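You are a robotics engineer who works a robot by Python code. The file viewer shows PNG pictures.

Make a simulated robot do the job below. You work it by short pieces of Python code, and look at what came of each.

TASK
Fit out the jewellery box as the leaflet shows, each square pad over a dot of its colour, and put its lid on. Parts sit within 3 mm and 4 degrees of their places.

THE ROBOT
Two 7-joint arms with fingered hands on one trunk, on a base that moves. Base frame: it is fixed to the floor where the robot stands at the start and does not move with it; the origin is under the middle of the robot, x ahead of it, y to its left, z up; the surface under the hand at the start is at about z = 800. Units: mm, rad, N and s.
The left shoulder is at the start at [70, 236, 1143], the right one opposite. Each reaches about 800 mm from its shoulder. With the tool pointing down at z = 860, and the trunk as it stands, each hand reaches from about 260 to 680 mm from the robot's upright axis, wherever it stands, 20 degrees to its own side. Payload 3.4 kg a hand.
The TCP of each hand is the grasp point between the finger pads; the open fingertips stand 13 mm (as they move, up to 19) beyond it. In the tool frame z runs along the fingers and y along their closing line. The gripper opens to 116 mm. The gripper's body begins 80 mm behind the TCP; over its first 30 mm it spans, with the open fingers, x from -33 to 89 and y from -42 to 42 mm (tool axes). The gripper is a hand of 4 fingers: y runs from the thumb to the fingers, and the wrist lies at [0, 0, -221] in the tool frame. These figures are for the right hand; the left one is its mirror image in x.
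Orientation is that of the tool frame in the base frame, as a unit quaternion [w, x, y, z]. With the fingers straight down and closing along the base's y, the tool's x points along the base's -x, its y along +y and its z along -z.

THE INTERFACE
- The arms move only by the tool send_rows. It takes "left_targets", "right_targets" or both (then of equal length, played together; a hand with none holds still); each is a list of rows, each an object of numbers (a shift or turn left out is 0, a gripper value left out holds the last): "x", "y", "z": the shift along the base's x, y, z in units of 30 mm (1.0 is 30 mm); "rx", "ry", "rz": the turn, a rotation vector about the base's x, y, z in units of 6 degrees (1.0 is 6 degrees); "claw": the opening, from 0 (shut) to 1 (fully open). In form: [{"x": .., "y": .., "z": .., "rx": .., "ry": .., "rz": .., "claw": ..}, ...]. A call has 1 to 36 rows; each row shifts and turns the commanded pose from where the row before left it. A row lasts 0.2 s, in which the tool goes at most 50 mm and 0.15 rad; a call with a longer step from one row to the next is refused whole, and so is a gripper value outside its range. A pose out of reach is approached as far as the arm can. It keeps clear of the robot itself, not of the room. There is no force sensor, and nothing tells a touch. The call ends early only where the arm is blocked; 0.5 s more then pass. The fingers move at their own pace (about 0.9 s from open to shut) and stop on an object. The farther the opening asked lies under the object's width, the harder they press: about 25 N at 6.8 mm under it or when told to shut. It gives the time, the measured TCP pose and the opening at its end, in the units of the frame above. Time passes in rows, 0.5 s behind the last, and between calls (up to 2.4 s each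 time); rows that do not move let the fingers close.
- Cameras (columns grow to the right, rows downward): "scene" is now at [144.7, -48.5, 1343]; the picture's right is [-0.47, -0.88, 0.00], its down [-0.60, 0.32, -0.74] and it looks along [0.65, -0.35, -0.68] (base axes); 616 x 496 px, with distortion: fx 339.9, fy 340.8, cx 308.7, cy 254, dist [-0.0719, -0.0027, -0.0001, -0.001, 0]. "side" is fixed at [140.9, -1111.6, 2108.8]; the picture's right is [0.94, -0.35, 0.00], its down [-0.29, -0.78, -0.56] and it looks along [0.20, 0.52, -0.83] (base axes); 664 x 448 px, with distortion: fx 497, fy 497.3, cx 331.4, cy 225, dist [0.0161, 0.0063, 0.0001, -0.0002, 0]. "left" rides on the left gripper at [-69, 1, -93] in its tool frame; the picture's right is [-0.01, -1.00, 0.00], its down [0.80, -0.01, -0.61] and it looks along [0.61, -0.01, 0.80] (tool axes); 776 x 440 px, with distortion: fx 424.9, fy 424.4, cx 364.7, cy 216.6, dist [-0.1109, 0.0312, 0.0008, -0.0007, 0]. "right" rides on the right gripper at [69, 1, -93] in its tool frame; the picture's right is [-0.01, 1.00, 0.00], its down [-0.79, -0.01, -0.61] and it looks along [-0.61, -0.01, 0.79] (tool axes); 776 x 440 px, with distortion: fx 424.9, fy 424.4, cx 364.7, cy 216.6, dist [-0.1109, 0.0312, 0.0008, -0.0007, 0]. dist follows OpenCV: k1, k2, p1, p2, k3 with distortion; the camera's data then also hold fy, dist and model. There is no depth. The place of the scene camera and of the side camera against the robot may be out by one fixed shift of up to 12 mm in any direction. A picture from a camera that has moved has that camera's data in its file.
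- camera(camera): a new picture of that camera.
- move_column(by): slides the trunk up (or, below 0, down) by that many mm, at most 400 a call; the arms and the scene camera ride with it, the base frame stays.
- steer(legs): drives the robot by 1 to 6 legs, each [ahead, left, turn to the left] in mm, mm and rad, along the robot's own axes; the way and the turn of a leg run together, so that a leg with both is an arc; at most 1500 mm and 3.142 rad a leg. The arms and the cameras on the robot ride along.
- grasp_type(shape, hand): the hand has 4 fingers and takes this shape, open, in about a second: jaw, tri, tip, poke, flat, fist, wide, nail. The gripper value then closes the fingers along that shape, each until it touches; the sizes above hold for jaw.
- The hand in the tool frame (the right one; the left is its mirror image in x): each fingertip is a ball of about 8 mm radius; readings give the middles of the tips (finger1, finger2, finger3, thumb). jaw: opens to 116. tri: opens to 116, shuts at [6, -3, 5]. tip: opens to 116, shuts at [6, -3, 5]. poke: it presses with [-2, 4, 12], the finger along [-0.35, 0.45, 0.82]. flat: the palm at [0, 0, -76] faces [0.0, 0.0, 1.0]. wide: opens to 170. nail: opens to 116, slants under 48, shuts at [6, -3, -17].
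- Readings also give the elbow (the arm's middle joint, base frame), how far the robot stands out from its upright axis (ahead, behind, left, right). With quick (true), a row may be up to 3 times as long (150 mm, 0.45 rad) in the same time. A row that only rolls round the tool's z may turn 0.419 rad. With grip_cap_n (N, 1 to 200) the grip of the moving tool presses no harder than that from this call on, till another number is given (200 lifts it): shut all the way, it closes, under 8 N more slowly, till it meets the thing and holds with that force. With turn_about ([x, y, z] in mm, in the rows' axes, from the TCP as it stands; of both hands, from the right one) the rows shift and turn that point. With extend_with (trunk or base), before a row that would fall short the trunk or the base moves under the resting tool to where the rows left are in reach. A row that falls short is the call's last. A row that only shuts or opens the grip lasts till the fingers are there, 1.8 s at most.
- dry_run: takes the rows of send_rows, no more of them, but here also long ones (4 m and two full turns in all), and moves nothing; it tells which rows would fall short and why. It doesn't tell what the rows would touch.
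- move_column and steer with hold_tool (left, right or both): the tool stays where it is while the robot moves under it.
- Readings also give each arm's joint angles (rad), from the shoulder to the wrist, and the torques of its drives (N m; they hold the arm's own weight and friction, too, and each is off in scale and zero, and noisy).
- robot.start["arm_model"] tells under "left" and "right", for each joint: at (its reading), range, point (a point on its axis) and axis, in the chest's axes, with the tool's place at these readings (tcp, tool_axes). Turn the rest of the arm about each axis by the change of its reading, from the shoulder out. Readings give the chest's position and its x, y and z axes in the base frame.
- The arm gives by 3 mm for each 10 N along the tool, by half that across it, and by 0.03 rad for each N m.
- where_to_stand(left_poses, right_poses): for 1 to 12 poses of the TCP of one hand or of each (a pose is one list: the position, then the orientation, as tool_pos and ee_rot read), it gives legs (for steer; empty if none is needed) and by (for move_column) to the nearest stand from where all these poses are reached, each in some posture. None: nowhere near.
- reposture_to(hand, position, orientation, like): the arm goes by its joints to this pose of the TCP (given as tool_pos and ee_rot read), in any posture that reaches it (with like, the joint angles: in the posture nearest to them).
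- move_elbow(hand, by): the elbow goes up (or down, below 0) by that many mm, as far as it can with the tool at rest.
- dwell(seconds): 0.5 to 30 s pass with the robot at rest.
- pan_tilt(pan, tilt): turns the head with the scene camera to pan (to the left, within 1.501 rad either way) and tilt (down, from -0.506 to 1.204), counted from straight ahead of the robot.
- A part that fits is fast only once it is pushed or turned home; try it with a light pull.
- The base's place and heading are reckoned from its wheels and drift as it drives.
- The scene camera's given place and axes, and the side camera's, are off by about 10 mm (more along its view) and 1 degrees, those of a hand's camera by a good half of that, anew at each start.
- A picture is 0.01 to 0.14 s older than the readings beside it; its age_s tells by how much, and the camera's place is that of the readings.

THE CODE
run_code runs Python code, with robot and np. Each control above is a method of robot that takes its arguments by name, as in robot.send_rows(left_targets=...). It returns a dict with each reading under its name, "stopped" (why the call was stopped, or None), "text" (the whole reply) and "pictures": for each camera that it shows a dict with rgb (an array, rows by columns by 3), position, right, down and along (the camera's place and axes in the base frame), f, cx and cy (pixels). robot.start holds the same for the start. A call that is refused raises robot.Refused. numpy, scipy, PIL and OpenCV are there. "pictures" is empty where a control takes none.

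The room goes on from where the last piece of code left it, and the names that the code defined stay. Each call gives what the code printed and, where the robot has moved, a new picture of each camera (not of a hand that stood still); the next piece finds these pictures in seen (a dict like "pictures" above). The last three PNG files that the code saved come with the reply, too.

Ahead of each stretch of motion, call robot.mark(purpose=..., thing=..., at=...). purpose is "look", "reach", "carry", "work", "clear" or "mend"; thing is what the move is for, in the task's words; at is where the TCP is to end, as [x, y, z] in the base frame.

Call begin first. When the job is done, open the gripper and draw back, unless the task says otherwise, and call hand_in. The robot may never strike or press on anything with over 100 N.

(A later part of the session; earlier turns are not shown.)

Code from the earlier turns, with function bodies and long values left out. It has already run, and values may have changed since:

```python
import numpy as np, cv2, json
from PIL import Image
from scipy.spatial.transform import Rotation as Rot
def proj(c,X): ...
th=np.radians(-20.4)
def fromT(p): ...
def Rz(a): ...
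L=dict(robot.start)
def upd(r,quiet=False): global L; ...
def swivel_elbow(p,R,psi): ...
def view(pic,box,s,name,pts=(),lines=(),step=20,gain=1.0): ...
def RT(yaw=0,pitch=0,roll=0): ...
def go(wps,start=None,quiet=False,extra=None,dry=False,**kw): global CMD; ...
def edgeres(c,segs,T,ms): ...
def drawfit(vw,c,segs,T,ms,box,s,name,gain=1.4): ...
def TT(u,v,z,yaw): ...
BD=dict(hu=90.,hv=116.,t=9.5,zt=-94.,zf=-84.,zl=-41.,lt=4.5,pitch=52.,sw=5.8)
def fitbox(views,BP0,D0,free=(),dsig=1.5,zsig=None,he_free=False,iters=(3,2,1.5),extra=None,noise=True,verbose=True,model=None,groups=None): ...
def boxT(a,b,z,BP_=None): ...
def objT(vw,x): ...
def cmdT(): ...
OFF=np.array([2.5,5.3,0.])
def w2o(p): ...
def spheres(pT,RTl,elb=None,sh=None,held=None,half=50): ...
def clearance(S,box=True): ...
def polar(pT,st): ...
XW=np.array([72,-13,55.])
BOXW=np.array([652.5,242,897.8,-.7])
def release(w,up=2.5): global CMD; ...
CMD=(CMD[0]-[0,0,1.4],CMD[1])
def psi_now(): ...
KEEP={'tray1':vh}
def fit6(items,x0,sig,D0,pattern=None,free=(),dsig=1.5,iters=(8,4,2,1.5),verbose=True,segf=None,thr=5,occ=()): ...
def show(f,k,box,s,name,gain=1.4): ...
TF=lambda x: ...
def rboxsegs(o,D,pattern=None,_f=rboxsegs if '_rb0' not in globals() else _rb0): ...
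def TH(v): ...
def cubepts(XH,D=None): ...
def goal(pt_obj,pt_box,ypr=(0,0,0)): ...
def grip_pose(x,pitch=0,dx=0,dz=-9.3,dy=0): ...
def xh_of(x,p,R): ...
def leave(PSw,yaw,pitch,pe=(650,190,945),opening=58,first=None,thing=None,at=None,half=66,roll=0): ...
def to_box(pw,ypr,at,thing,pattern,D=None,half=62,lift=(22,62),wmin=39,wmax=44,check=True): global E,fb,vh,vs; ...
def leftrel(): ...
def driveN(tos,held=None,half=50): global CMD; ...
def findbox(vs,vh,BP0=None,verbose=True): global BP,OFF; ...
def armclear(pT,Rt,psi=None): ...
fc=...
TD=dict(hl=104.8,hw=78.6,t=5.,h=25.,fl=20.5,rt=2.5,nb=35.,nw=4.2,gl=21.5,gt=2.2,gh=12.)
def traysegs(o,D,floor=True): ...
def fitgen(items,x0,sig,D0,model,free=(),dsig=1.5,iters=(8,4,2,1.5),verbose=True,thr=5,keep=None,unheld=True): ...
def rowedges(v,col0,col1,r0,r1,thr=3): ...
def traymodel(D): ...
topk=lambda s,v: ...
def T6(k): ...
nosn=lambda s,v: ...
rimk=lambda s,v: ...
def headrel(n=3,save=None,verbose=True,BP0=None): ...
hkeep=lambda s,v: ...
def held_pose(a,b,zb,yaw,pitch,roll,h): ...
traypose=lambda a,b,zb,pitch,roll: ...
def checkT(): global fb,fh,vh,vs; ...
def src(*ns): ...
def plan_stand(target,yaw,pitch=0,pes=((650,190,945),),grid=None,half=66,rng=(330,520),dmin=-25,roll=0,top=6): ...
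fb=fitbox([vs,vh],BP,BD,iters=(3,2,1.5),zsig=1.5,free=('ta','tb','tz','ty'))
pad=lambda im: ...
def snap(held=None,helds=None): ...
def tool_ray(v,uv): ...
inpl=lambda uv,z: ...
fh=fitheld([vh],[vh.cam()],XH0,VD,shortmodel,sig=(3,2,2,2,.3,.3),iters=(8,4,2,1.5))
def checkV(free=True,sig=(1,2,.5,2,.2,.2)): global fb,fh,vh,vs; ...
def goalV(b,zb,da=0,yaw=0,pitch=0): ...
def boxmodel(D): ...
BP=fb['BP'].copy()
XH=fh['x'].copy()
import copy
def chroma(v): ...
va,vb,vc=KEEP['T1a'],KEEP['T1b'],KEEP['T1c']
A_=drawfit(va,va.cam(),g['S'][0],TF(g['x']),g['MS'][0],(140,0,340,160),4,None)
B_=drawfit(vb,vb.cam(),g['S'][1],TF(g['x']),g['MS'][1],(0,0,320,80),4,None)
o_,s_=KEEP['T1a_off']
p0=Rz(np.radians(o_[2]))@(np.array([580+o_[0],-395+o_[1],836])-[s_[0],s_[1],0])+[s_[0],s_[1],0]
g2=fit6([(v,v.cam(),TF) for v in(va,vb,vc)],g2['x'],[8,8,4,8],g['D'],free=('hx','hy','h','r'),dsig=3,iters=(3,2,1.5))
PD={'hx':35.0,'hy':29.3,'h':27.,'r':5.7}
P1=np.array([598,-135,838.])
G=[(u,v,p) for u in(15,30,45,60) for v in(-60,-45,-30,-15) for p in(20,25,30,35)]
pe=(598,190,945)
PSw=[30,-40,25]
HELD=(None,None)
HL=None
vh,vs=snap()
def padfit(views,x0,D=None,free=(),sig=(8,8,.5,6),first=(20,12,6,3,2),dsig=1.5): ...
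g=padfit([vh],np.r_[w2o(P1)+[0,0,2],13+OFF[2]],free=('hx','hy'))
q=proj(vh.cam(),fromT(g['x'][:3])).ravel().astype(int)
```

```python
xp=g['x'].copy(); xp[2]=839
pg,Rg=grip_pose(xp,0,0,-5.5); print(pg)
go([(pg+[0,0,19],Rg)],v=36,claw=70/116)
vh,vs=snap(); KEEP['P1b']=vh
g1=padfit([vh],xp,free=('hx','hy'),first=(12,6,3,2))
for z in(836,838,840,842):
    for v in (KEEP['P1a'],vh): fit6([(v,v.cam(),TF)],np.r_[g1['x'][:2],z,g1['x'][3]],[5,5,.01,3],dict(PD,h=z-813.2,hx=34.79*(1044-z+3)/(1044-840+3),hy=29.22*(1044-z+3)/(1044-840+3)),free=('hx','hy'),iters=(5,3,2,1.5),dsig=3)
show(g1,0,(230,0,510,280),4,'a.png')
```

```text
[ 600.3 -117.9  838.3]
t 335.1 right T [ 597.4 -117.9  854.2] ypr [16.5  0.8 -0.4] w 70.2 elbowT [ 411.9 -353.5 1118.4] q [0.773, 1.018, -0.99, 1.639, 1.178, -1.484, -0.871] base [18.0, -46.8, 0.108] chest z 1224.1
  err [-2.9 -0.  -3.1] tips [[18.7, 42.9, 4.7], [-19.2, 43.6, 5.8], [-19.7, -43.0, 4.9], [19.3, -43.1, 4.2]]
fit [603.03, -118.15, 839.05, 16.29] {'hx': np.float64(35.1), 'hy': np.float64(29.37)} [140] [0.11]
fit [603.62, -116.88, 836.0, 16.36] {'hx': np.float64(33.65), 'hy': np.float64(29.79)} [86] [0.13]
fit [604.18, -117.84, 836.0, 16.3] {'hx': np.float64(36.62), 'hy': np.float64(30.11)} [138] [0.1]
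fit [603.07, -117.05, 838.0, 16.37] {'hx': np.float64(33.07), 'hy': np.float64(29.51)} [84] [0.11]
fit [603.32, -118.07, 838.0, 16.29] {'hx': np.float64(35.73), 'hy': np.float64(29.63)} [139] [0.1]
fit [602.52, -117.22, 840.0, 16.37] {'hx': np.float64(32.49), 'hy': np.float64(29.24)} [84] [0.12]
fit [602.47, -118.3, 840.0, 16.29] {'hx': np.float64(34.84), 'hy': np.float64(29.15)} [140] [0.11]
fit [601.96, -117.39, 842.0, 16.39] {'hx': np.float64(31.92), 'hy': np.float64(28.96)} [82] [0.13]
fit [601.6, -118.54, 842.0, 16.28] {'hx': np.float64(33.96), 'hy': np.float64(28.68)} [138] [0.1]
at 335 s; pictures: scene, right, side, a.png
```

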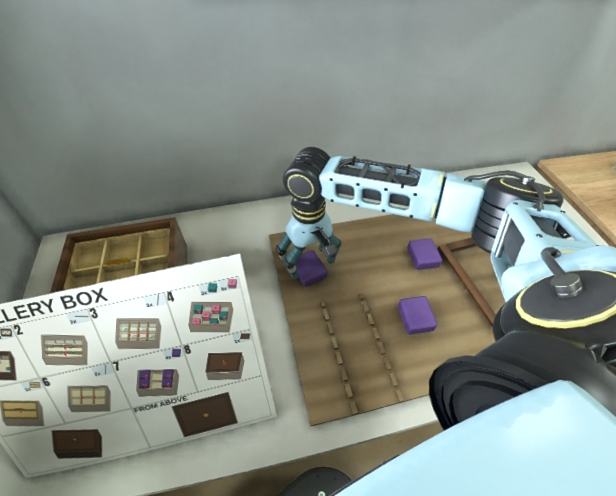

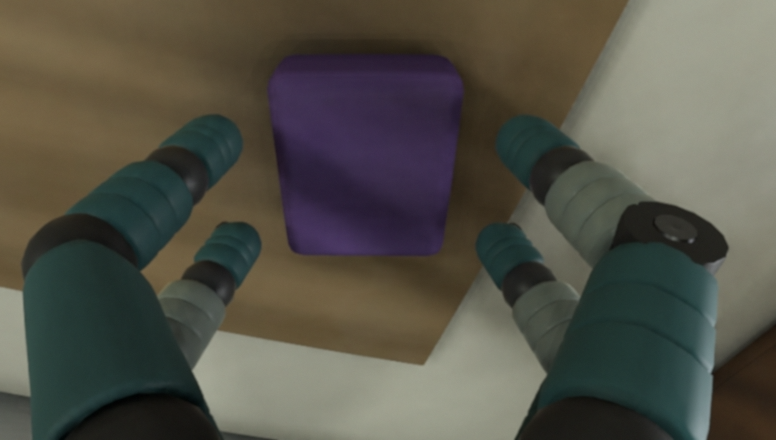

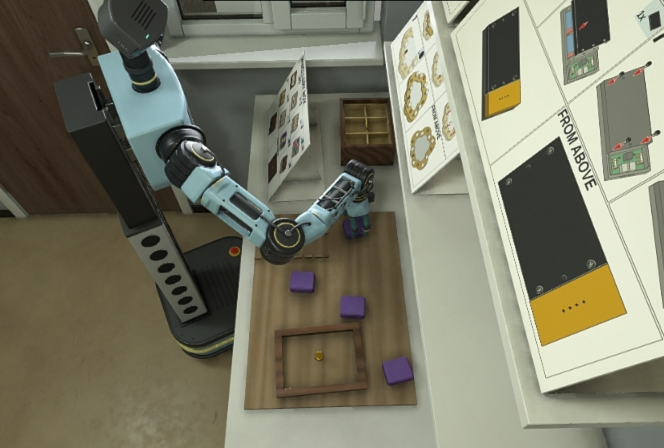

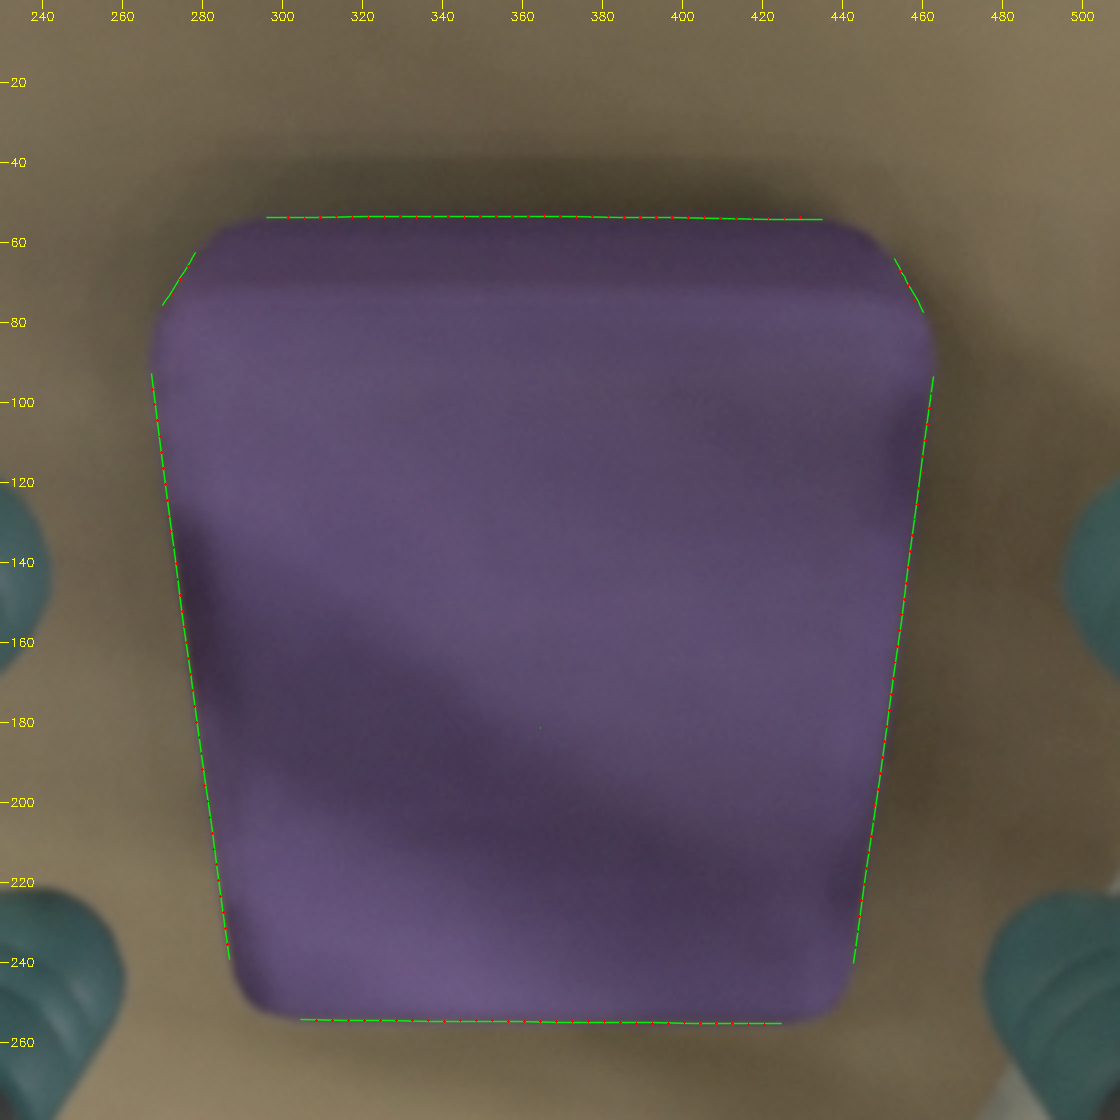

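```python
g1=fit6([(vh,vh.cam(),TF)],np.r_[603,-118.2,839.2,16.3],[5,5,.01,3],dict(PD,h=26),free=('hx','hy','h','r'),iters=(3,2,1.5),dsig=[1,1,2,2])
PD={'hx':35.0,'hy':29.33,'h':26.,'r':round(float(g1['D']['r']),1)}
def grip_pad(x,dz=-5.3,cap=5,dx=0):
    global XH,HELD,HL,vh,vs,fh
    g,R=grip_pose(x,0,dx,dz,-.4)
    go([(g,R)],v=10,extra=[{'x':0.},{'claw':0.}],grip_cap_n=cap)
    XH=xh_of(x,g,R); P=np.array(cubepts(XH,PD)); HELD=(tuple(P.min(0)-4),tuple(P.max(0)+4)),(tuple(P.min(0)-5),tuple(P.max(0)+5))
    vh,vs=snap(*HELD); print('expected',XH.round(2).tolist())
    f0=fit6([(chroma(vh),vh.cam(),TH(vh))],XH,[3,3,3,3,1,1],PD,iters=(10,6,3,2),verbose=False)
    fh=fit6([(vh,vh.cam(),TH(vh))],np.r_[f0['x'][:4],0,0],[3,3,3,3,.5,.5],PD,iters=(3,2,1.5)); XH=fh['x'].copy(); HL=cubepts(XH,PD)
grip_pad(g1['x'])
show(fh,0,(190,40,550,340),3.5,'a.png')
```

```text
fit [603.0, -118.16, 839.2, 16.28] {'hx': np.float64(35.14), 'hy': np.float64(29.4), 'h': np.float64(27.2), 'r': np.float64(6.0)} [136] [0.09]
t 337.5 right T [ 600.9 -119.9  835.9] ypr [16.4  0.7 -0.3] w 54.2 elbowT [ 409.3 -346.1 1111.7] q [0.752, 0.998, -1.0, 1.593, 1.157, -1.443, -0.89] base [18.0, -46.8, 0.108] chest z 1224.1
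  err [-2.2 -1.3 -2.8] tips [[19.7, 36.7, 5.6], [-19.9, 36.6, 3.1], [-19.2, -34.7, 4.9], [18.1, -32.9, 3.5]]
expected [-0.0, 0.4, -0.5, -0.0, 0.0, 0.0]
fit [0.77, 1.04, -1.36, -1.27, -0.85, 0.11] {} [103] [0.2]
at 338 s; pictures: scene, right, side, a.png
```

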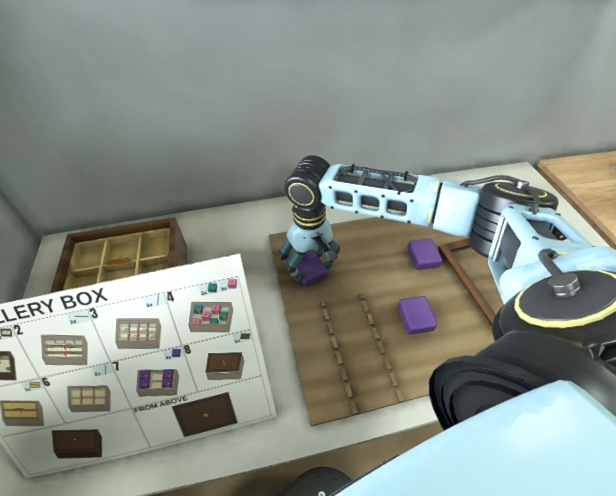

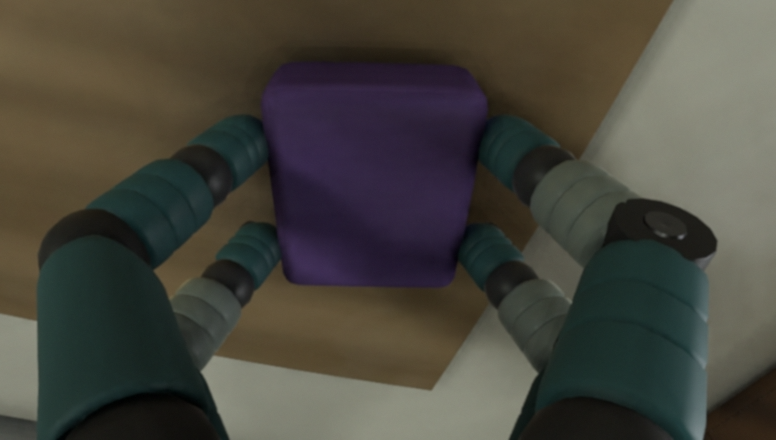

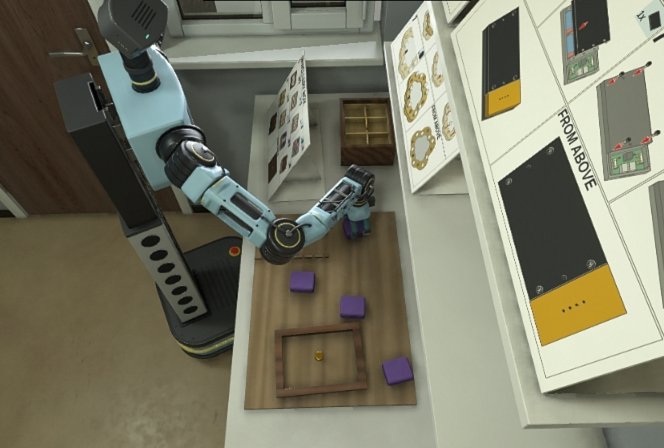

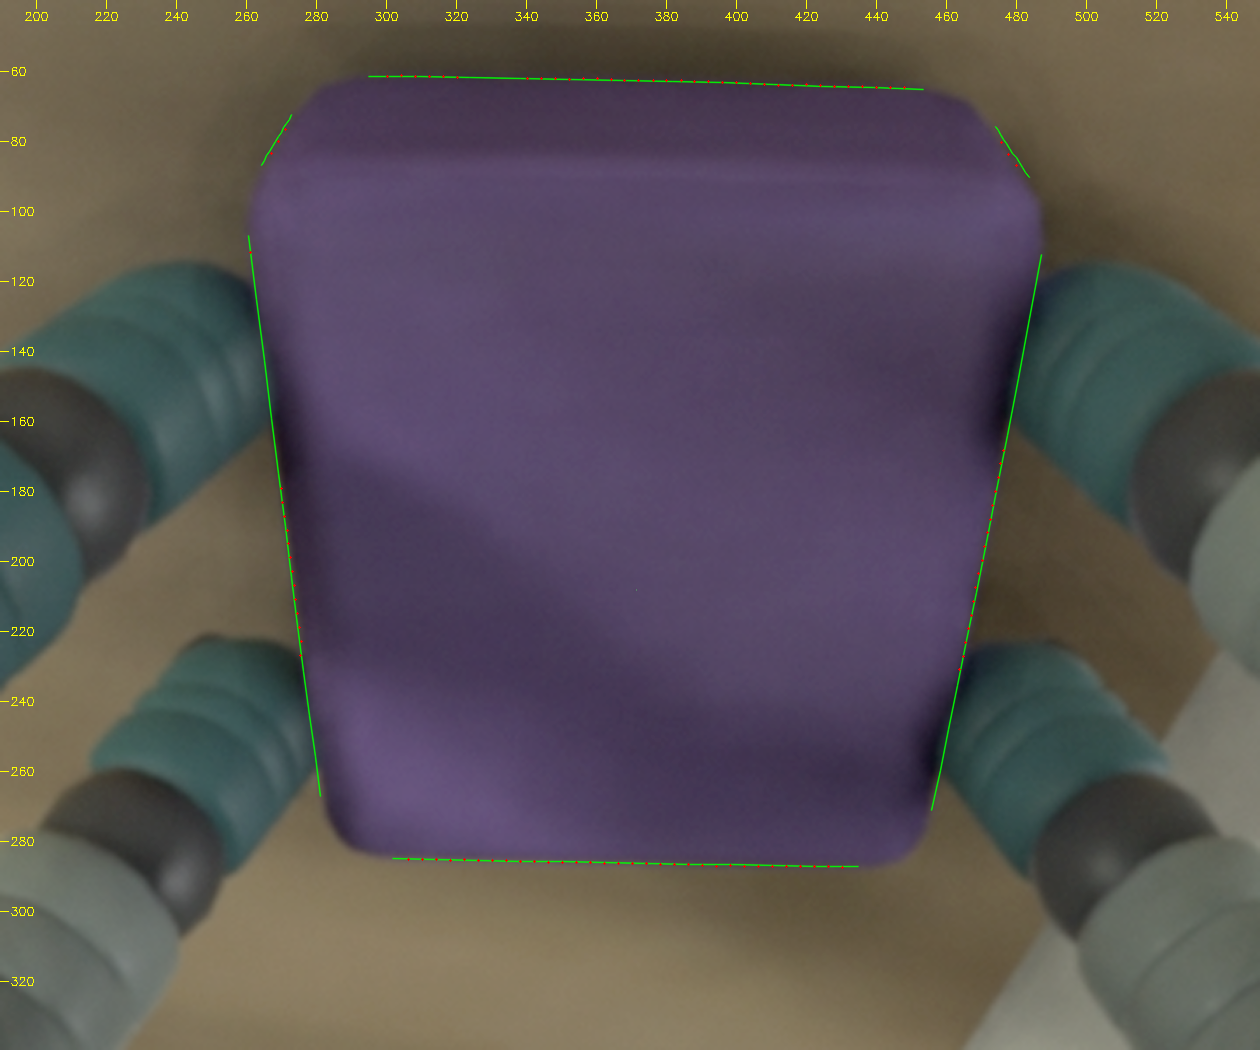

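```python
PD['h']=26.5
print(psi_now())
CA,CB=(TD['rt']+TD['hw']-TD['t'])/2,(TD['nb']+2.5+TD['hl']-TD['t'])/2; print(CA,CB,TD['hw']-TD['t']-TD['rt'],TD['hl']-TD['t']-TD['nb']-2.5)
def clear_at(pw,yaw,sw,psi):
    s=np.array(sw,float); zc=L['chest position'][2]; Rb_=Rz(np.radians(s[2])); c=np.array([s[0],s[1],zc]); RTl=Rz(-th)@RT(yaw)
    e=swivel_elbow(Rb_.T@(np.array(pw)-c),Rb_.T@RTl,np.radians(psi)); o=np.array([OFF[0],OFF[1],0])
    S_=spheres(np.array(pw,float),RTl,Rb_@e+c,Rb_@[67,-236,0]+c,half=66)
    return polar(pw,s),{k:round(v) for k,v in clearance([(p+o,r) for p,r in S_],False).items()}
for sa in(1,-1):
    for sb in(1,-1):
        pw=boxT(sa*CA,sb*CB,0,BOXW); pw[2]=915
        print(pw,[clear_at(pw,0,XW,ps) for ps in(psi_now(),-8)],clear_at(pw,0,XW+[0,0,3],psi_now()),clear_at(pw,0,XW+[10,0,0],psi_now()))
```

```text
-12.000000000000002
38.10580921218342 69.43608286685401 71.15732586450754 60.02299007622059
[691.5 311.  915. ] [((560, -9), {'leaf': 52, 'wall': 89, 'shelf': 104}), ((560, -9), {'leaf': 56, 'wall': 89, 'shelf': 100})] ((549, -12), {'leaf': 57, 'wall': 89, 'shelf': 95}) ((553, -8), {'leaf': 58, 'wall': 89, 'shelf': 94})
[689.8 172.1 915. ] [((469, -20), {'leaf': 88, 'wall': 90, 'shelf': 94}), ((469, -20), {'leaf': 94, 'wall': 90, 'shelf': 83})] ((458, -24), {'leaf': 86, 'wall': 90, 'shelf': 94}) ((460, -20), {'leaf': 91, 'wall': 90, 'shelf': 90})
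[615.2 311.9 915. ] [((511, -3), {'leaf': 51, 'wall': 165, 'shelf': 100}), ((511, -3), {'leaf': 59, 'wall': 165, 'shelf': 91})] ((499, -6), {'leaf': 55, 'wall': 165, 'shelf': 96}) ((505, -2), {'leaf': 56, 'wall': 165, 'shelf': 94})
[613.5 173.  915. ] [((409, -14), {'leaf': 64, 'wall': 166, 'shelf': 101}), ((409, -14), {'leaf': 64, 'wall': 166, 'shelf': 87})] ((398, -18), {'leaf': 64, 'wall': 166, 'shelf': 101}) ((401, -13), {'leaf': 64, 'wall': 166, 'shelf': 97})
at 338 s; pictures: none, as the robot has not moved
```

```python
def padmodel_fit(c,sig):
    return fit6([(vh,c,TH(vh))],XH,sig,PD,iters=(3,2,1.5))
def checkP(sig=(1,1,.6,2,.6,.6),dsig=.5):
    global fb,fh,vh,vs
    vh,vs=snap(*HELD); fb=fitbox([vs,vh],BP,BD,iters=(7,4,2,1.5),zsig=2.,free=('ta','tb','ty'),dsig=dsig)
    fh=padmodel_fit(fb['cams'][1],sig); D=fb['D']; Rt_=Rz(np.radians(D['ty'])); o=np.array([D['ta'],D['tb'],D['tz']])
    Ro,to=objT(vh,fh['x']); Rb,tb=TT(*fb['BP']); Rr=Rt_.T@Rb.T@Ro; top=Rt_.T@(Rb.T@(to-tb)-o); bot=top+Rr@[0,0,-(PD['h']-5)]
    tips=[(Rb.T@(vh.p+vh.R@np.array(t)-tb)).round(1).tolist() for t in L['right_fingertips']]
    print('tray: top',top.round(2).tolist(),'low',bot.round(2).tolist(),'ypr',Rot.from_matrix(Rr).as_euler('ZYX',degrees=True).round(2).tolist(),'tq',L['right_joint torques'],'\n tips(box)',tips)
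    return top,bot,Rr
def goalP(a,b,zb,ypr=(0,0,0)):
    D=fb['D']; pt=Rz(np.radians(D['ty']))@[a,b,zb]+[D['ta'],D['tb'],D['tz']]
    return goal((0,0,-PD['h']),pt,(D['ty']+ypr[0],ypr[1],ypr[2]))
BOXW[2]=900.5
pw=np.array([690,308,950.])
to_box(pw,(1,0,0),[691.5,311,914],'purple pad',None,half=66,lift=(20,58),wmin=52,wmax=58,check=False)
E=checkP(sig=(1.5,1.5,1.5,2,1,1))
drawfit(vh,fb['cams'][1],fb['S'],TT(*fb['BP']),fb['MS'][1],(0,0,776,440),2,'a.png');
```

```text
[729.5 -49.3 950. ] {'leaf': 66, 'wall': 43, 'shelf': 61, 'box': 25, 'lowshelf': 39, 'sill': 47} (557, -9)
t 340.0 right T [728.  -50.7 950. ] ypr [-27.4   0.8  -0.2] w 53.9 elbowT [ 465.8 -204.2 1154.4] q [1.229, 0.511, -0.927, 0.784, 1.038, -1.679, -0.48] base [18.0, -46.8, 0.108] chest z 1225.4
  err [-1.4 -1.4  0. ] tips [[19.7, 36.7, 5.6], [-19.9, 36.6, 3.1], [-19.2, -34.7, 4.9], [18.1, -32.9, 3.5]]
sweep {'leaf': 44, 'wall': 43, 'shelf': 61, 'box': 25, 'lowshelf': 39, 'sill': 47}
t 342.2 right T [674.4 326.9 949.4] ypr [ 2.8  0.8 -0.2] w 53.7 elbowT [ 526.6   57.5 1157.3] q [1.227, 0.513, -0.929, 0.787, 1.037, -1.676, -0.478] base [59.2, -31.5, 0.637] chest z 1223.7
stand [66.5 -8.9 56.9]
  err [ 0.9 -5.5 -0.6]
[645.6, 266.7, 898.1, 0.9] [132, 147]; [632.2, 266.6, 898.0, 0.8] [123, 50]; [645.6, 266.7, 898.1, 0.9] [132, 147]; [642.5, 256.3, 900.8, 1.1] [120, 36]; [641.6, 275.2, 903.1, 1.1] [134, 66]; [631.5, 255.9, 901.3, 1.2] [88, 17]; [630.4, 275.1, 903.0, 0.9] [123, 43]; [645.3, 277.1, 898.5, 0.9] [135, 126]; [646.1, 257.3, 896.9, 1.0] [105, 104]; 
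box [645.6 266.7 898.1   0.9] [0.7 8.1 1.6]
box [[644.93, 266.61, 898.74, 0.74]] {'ta': np.float64(-0.13), 'tb': np.float64(0.4), 'ty': np.float64(0.23)} n [131, 181] mad [0.21, 0.14]
fit [0.49, 1.24, -1.21, -1.31, -0.93, -0.6] {} [103] [0.16]
tray: top [30.05, 60.57, 69.97] low [30.12, 60.24, 48.47] ypr [0.51, -0.18, -0.88] tq [10.54, 1.08, 3.34, 2.57, 0.0, -0.04, 0.02] 
 tips(box) [[9.1, 95.8, 45.8], [48.7, 97.1, 47.7], [50.6, 25.8, 46.3], [13.2, 26.3, 48.1]]
at 342 s; pictures: scene, right, left, side, a.png
```

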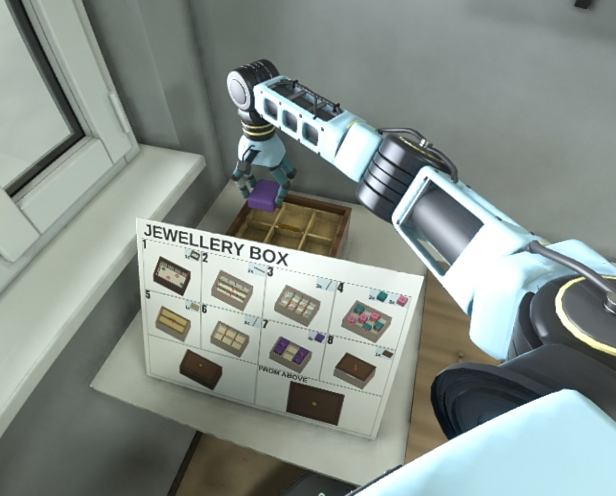

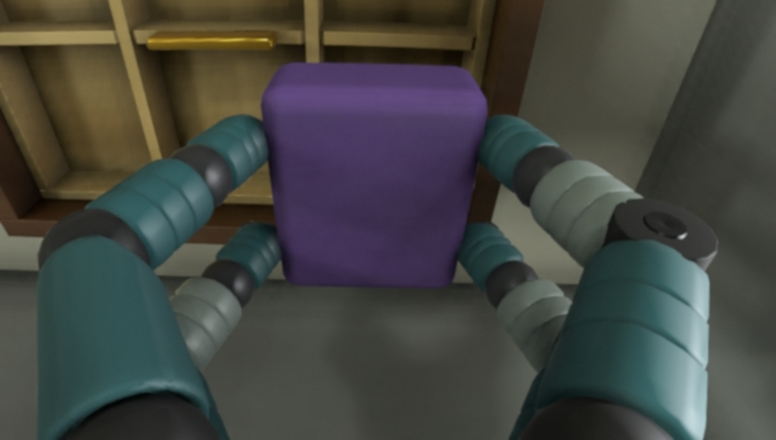

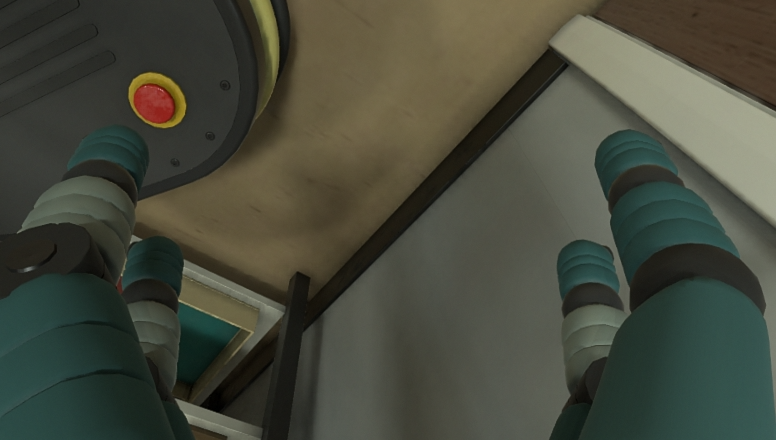

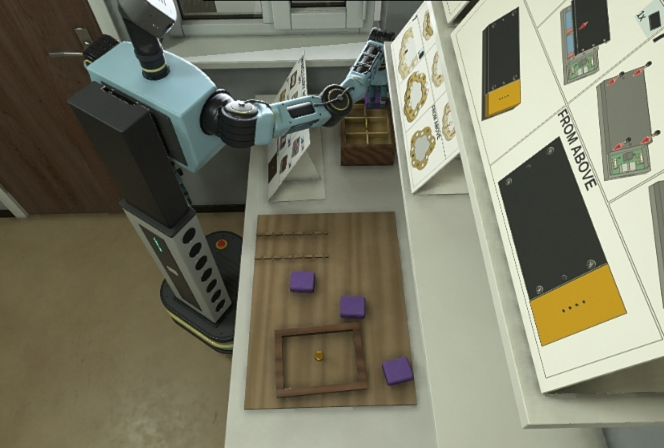

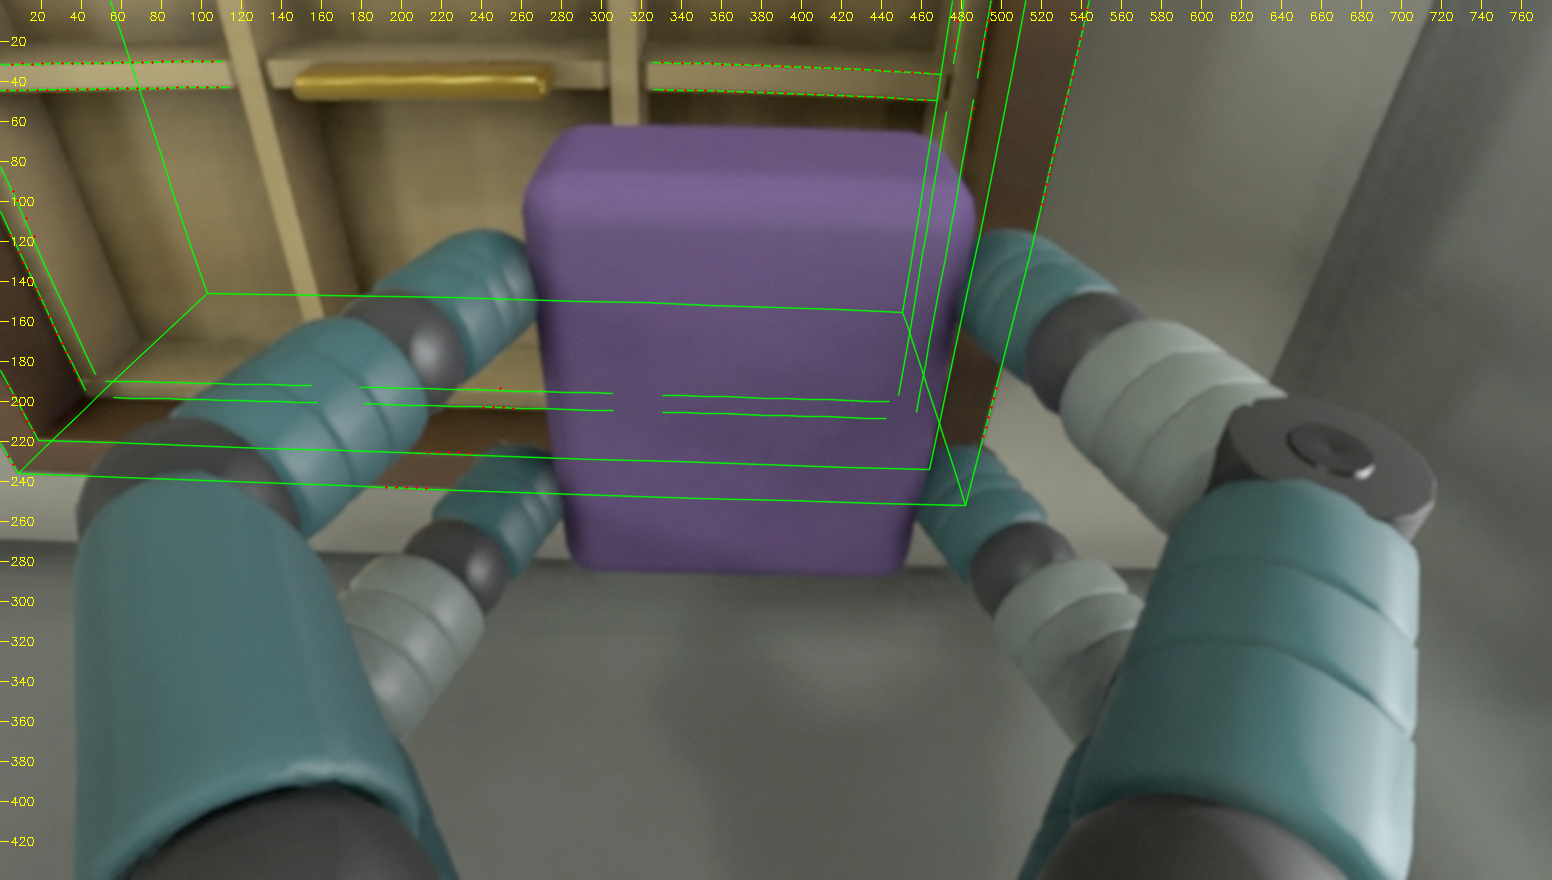

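```python
_bm3=boxmodel
BD.update(d1=0.,d2=0.,e1=0.,e2=0.)
def boxmodel(D):
    S,occ=_bm3(D); Rt_=Rz(np.radians(D['ty'])); o=np.array([D['ta'],D['tb'],D['tz']]); P=lambda a,b,z=0:tuple(Rt_@[a,b,z]+o); nb=TD['nb']
    for s,d,e in((1,D['d1'],D['e1']),(-1,D['d2'],D['e2'])):
        for a0,a1 in((-70,-5),(5,70)):
            for k in(1,-1): S.append((P(a0,s*nb+d+k*2.52+a0*np.radians(e)),P(a1,s*nb+d+k*2.52+a1*np.radians(e)),(0,-k,0)))
    return S,occ
def checkP(sig=(1,1,.6,2,.6,.6),dsig=.5):
    global fb,fh,vh,vs
    vh,vs=snap(*HELD); fb=fitbox([vs,vh],BP,BD,iters=(7,4,2,1.5),zsig=2.,free=('ta','tb','ty','d1','d2','e1','e2'),dsig=np.array([dsig,dsig,.3,.2,.2,.3,.3]),verbose=False)
    D=fb['D']; print('box',fb['BP'].round(2).tolist(),{k:round(float(D[k]),2) for k in('ta','tb','ty','d1','d2','e1','e2')},[len(m) for m in fb['MS']],np.median(np.abs(edgeres(fb['cams'][1],fb['S'],TT(*fb['BP']),fb['MS'][1]))).round(2))
    fh=padmodel_fit(fb['cams'][1],sig); Rt_=Rz(np.radians(D['ty'])); o=np.array([D['ta'],D['tb'],D['tz']])
    Ro,to=objT(vh,fh['x']); Rb,tb=TT(*fb['BP']); Rr=Rt_.T@Rb.T@Ro; top=Rt_.T@(Rb.T@(to-tb)-o); bot=top+Rr@[0,0,-(PD['h']-5)]
    tips=[(Rb.T@(vh.p+vh.R@np.array(t)-tb)).round(1).tolist() for t in L['right_fingertips']]
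    print('tray: top',top.round(2).tolist(),'low',bot.round(2).tolist(),'ypr',Rot.from_matrix(Rr).as_euler('ZYX',degrees=True).round(2).tolist(),'tq',L['right_joint torques'],'\n tips(box)',tips)
    return top,bot,Rr
def adopt():
    global BP,XH
    BP=fb['BP'].copy(); BD.update({k:float(fb['D'][k]) for k in('ta','tb','ty','d1','d2','e1','e2')})
BP=fb['BP'].copy(); E=checkP(sig=(1.5,1.5,1.5,2,1,1)); adopt(); XH=fh['x'].copy()
p1,R1=goalP(CA,CB,11); print(p1,armclear(p1,R1))
go([(p1+[0,0,17],R1,26),(p1,R1,16)],blend=15)
E=checkP()
drawfit(vh,fb['cams'][1],fb['S'],TT(*fb['BP']),fb['MS'][1],(0,0,776,440),2,'a.png');
```

```text
box [644.97, 266.43, 898.92, 0.8] {'ta': -0.1, 'tb': 0.23, 'ty': 0.17, 'd1': 0.05, 'd2': -0.25, 'e1': -0.03, 'e2': -0.1} [155, 238] 0.15
fit [0.43, 1.18, -1.27, -1.34, -0.9, -0.73] {} [104] [0.16]
tray: top [30.06, 60.87, 69.85] low [30.12, 60.49, 48.36] ypr [0.48, -0.15, -1.01] tq [10.54, 1.08, 3.34, 2.57, 0.0, -0.04, 0.02] 
 tips(box) [[9.2, 96.0, 45.6], [48.8, 97.3, 47.6], [50.6, 26.0, 46.1], [13.2, 26.5, 48.0]]
[682.2 335.6 917.6] (array([ 514.,   78., 1156.]), {'leaf': 32, 'wall': 98, 'shelf': 125})
t 343.5 right T [684.6 335.5 917. ] ypr [2.3 0.6 0.8] w 53.7 elbowT [ 518.7   78.3 1153.1] q [1.227, 0.435, -0.932, 0.604, 1.014, -1.564, -0.552] base [59.2, -31.5, 0.637] chest z 1223.7
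  err [ 2.4 -0.1 -0.6] tips [[19.1, 36.0, 5.2], [-19.2, 36.8, 4.8], [-19.2, -34.7, 4.9], [18.1, -32.9, 3.5]]
box [644.54, 266.36, 899.08, 0.76] {'ta': 0.16, 'tb': 0.39, 'ty': 0.2, 'd1': 0.02, 'd2': -0.33, 'e1': -0.03, 'e2': -0.04} [97, 197] 0.13
fit [0.58, 1.14, -1.29, -1.5, -1.56, -0.6] {} [104] [0.1]
tray: top [38.11, 69.3, 37.35] low [38.49, 69.37, 15.86] ypr [-0.2, -1.0, 0.19] tq [10.9, 0.74, 2.65, 2.63, -0.03, 0.01, -0.02] 
 tips(box) [[18.5, 104.3, 14.0], [56.8, 106.1, 14.1], [58.7, 34.6, 13.0], [21.4, 35.4, 14.8]]
at 343 s; pictures: scene, right, side, a.png
```

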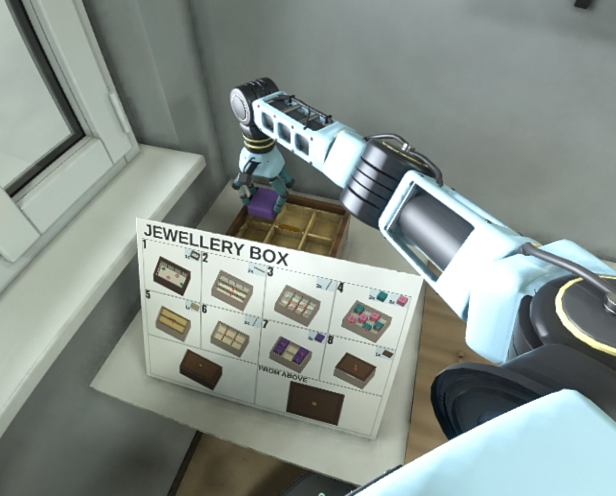

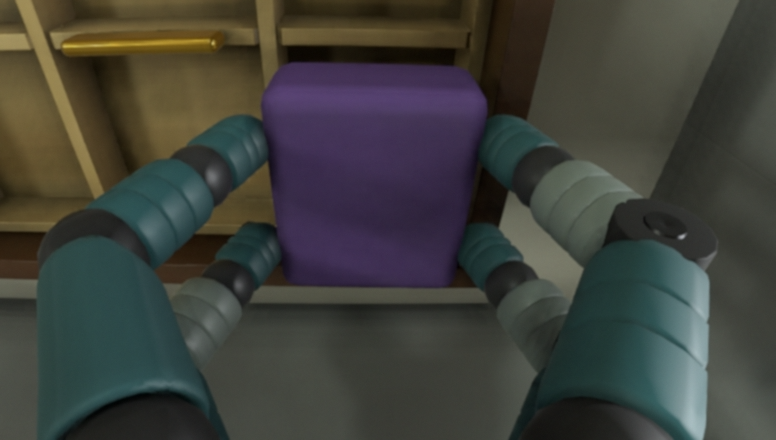

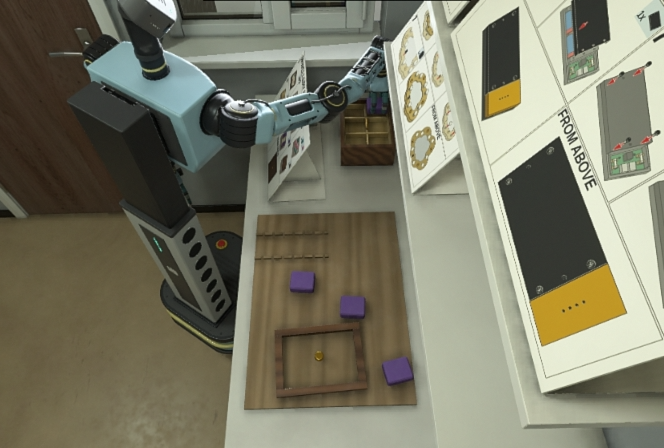

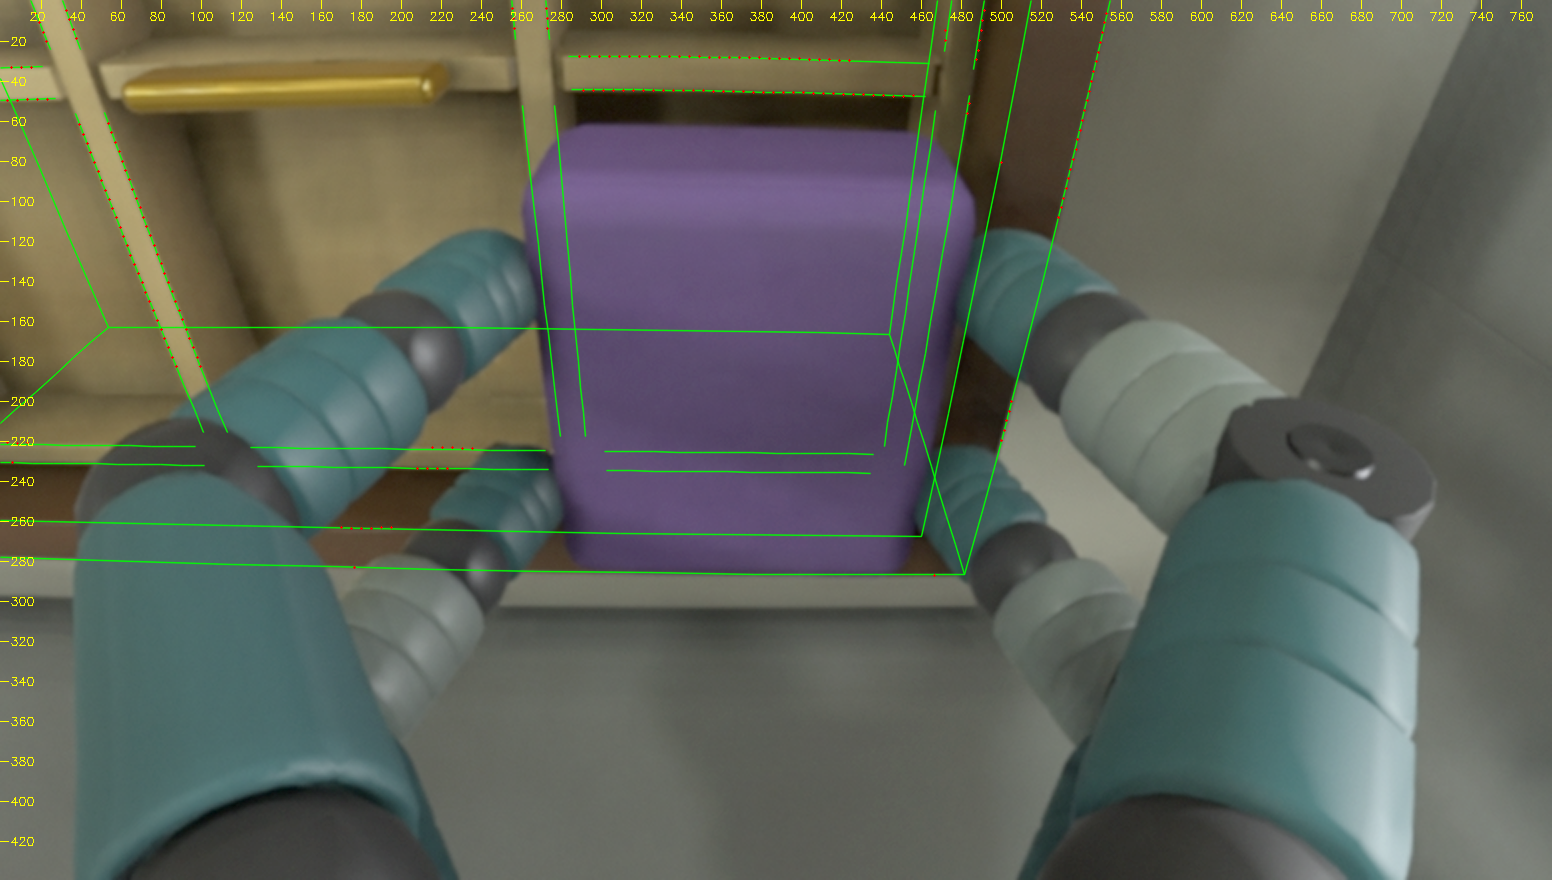

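```python
adopt(); XH[4]=-0.9; fh=padmodel_fit(fb['cams'][1],(1,1,.6,2,.15,.4))
p1,R1=goalP(CA,CB,6.2); print(p1-cmdT())
L0=dict(L); go([(p1,R1)],v=3)
print(np.array(L['right_joint torques'])-L0['right_joint torques']); E=checkP(sig=(1,1,.6,2,.15,.4))
view(vh.pic,(220,0,560,320),3,'a.png',gain=1.4);
```

```text
fit [0.53, 1.13, -1.55, -1.53, -0.98, -0.69] {} [103] [0.15]
[-0.1  0.1 -4.9]
t 344.4 right T [682.8 335.4 912.3] ypr [2.3 1.  0.5] w 53.7 elbowT [ 511.1   81.7 1156.4] q [1.237, 0.41, -0.934, 0.548, 1.014, -1.553, -0.576] base [59.2, -31.5, 0.637] chest z 1223.7
  err [ 0.6 -0.3 -0.4] tips [[19.1, 36.0, 5.2], [-19.2, 36.8, 4.8], [-19.2, -34.7, 4.9], [18.1, -32.9, 3.5]]
[-0.1  0.  -0.3 -0.2 -0.   0.   0.1]
box [644.23, 265.79, 898.88, 0.77] {'ta': 0.2, 'tb': 0.56, 'ty': 0.22, 'd1': -0.04, 'd2': -0.35, 'e1': -0.02, 'e2': -0.02} [81, 168] 0.11
fit [0.38, 1.14, -1.09, -1.51, -0.91, -0.54] {} [104] [0.11]
tray: top [38.58, 69.83, 32.44] low [38.53, 69.82, 10.94] ypr [-0.2, 0.13, -0.03] tq [10.85, 0.75, 2.38, 2.39, -0.04, 0.04, 0.03] 
 tips(box) [[18.7, 104.9, 9.3], [57.0, 106.8, 9.0], [58.9, 35.3, 8.3], [21.6, 36.1, 10.3]]
at 344 s; pictures: scene, right, side, a.png
```

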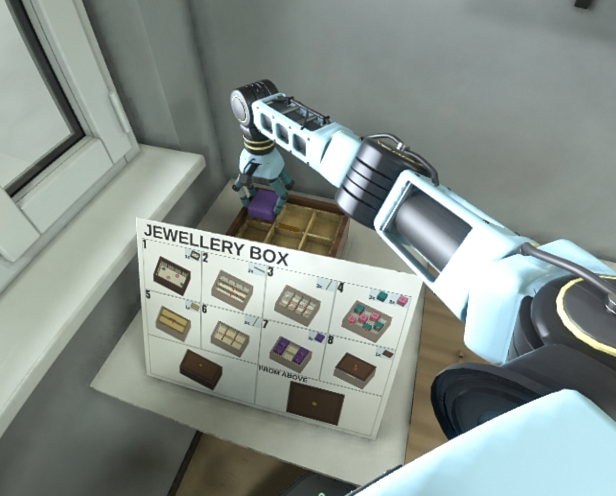

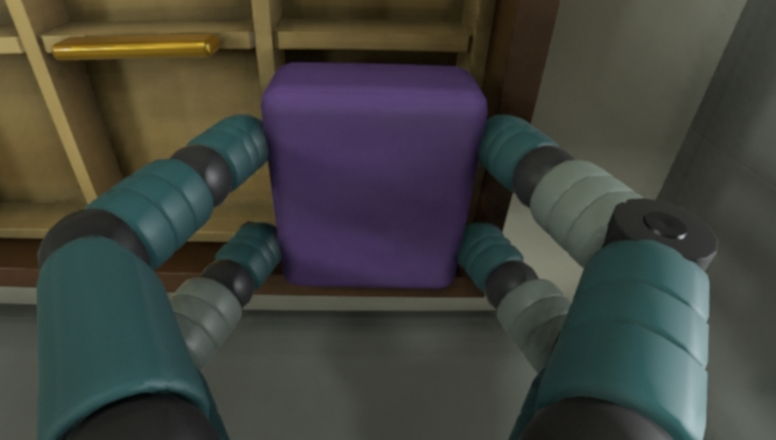

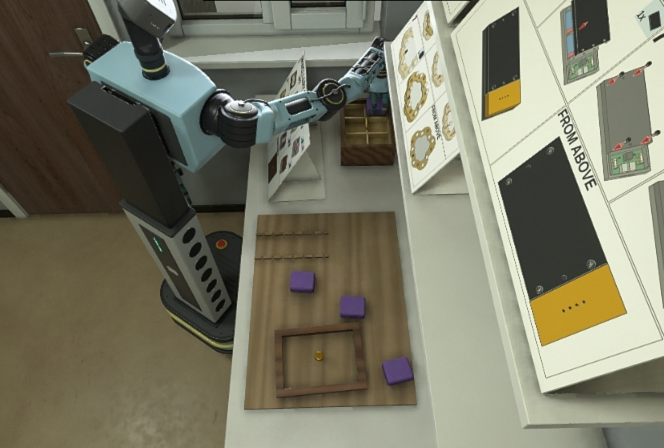

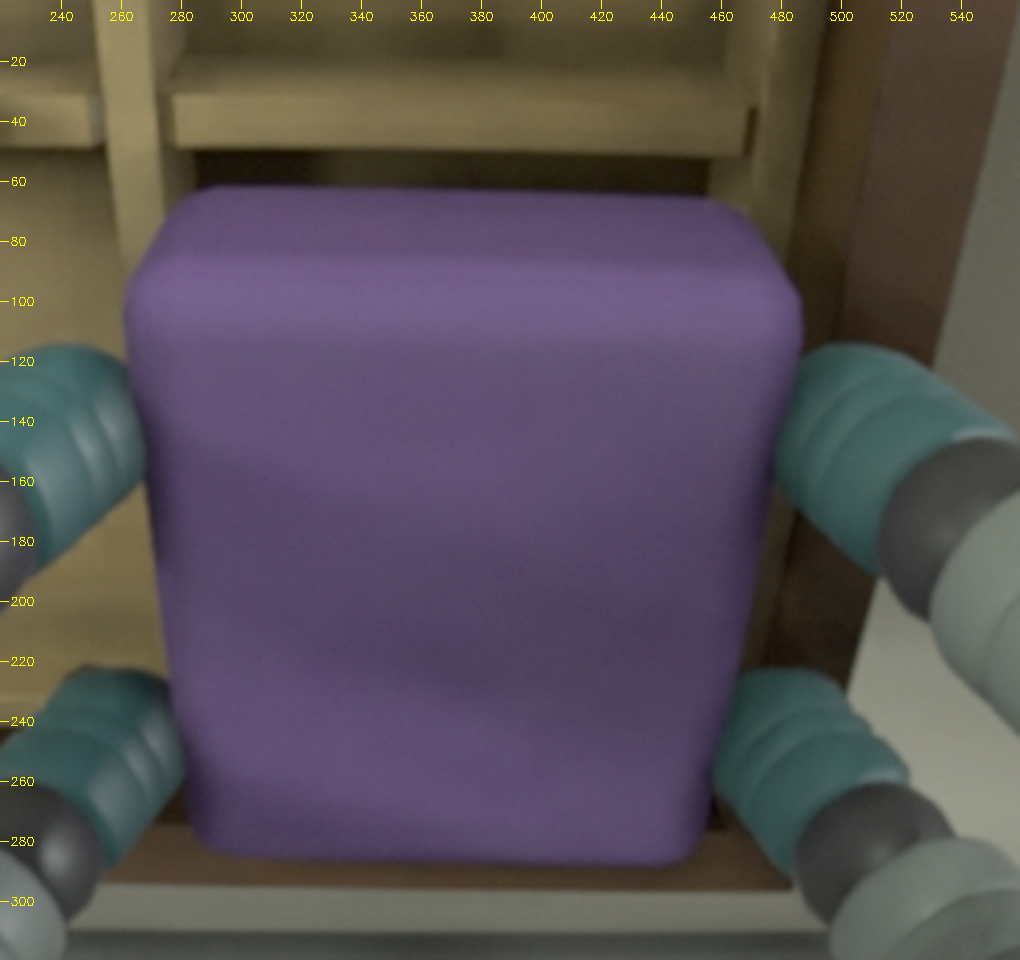

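```python
adopt()
def drop(d,w=67):
    global CMD
    db=fromT(np.array(d,float))/30
    rows=[{'x':float(db[0]),'y':float(db[1]),'z':float(db[2])},{'x':0.},{'x':0.},{'claw':w/116},{'x':0.}]
    p=cmdT()+d; r=upd(robot.send_rows(right_targets=rows),True); CMD=(fromT(p),CMD[1]); print('width',L['right_grip_width'],r.get('stopped'))
def seatP(a,b,z0=None):
    global fb,fc,vh,vs
    vh,vs=snap(); fb=fitbox([vs,vh],BP,BD,iters=(7,4,2,1.5),zsig=2.,free=('ta','tb','ty'),dsig=.5); D=fb['D']
    Rb,tb=TT(*fb['BP']); Rt_=Rz(np.radians(D['ty'])); o=np.array([D['ta'],D['tb'],D['tz']])
    Tf=lambda x:(Rb@Rt_@Rot.from_euler('ZYX',x[3:6],degrees=True).as_matrix(),Rb@(Rt_@np.array(x[:3])+o)+tb)
    def sf(o_,D_): return [(a_,b_,p_,ok and min(a_[2],b_[2])>-9) for a_,b_,p_,ok in rboxsegs(o_,D_)]
    x0=[a,b,PD['h']-TD['fl'] if z0 is None else z0,0,0,0]
    f0=fit6([(chroma(vh),fb['cams'][1],Tf)],x0,(1,1,4,1,4,4),PD,iters=(12,6,3,2),segf=sf)
    fc=fit6([(vh,fb['cams'][1],Tf)],f0['x'],(1,1,4,1,4,4),PD,iters=(2.5,1.5),segf=sf); return fc
drop(np.array([-.3,0,-.4])); HELD=(None,None); HL=None; TPADS=[(CA,CB)]
fc=seatP(CA,CB); show(fc,0,(220,0,560,320),3,'a.png')
```

```text
width 67.2 None
box [[644.26, 265.91, 899.42, 0.84]] {'ta': np.float64(0.22), 'tb': np.float64(0.59), 'ty': np.float64(0.29)} n [93, 339] mad [0.3, 0.21]
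fit [36.37, 69.33, 17.01, -0.31, -13.67, 0.32] {} [107] [0.19]
fit [35.02, 69.41, 17.13, -0.17, -14.07, -0.02] {} [106] [0.1]
at 346 s; pictures: scene, right, side, a.png
```

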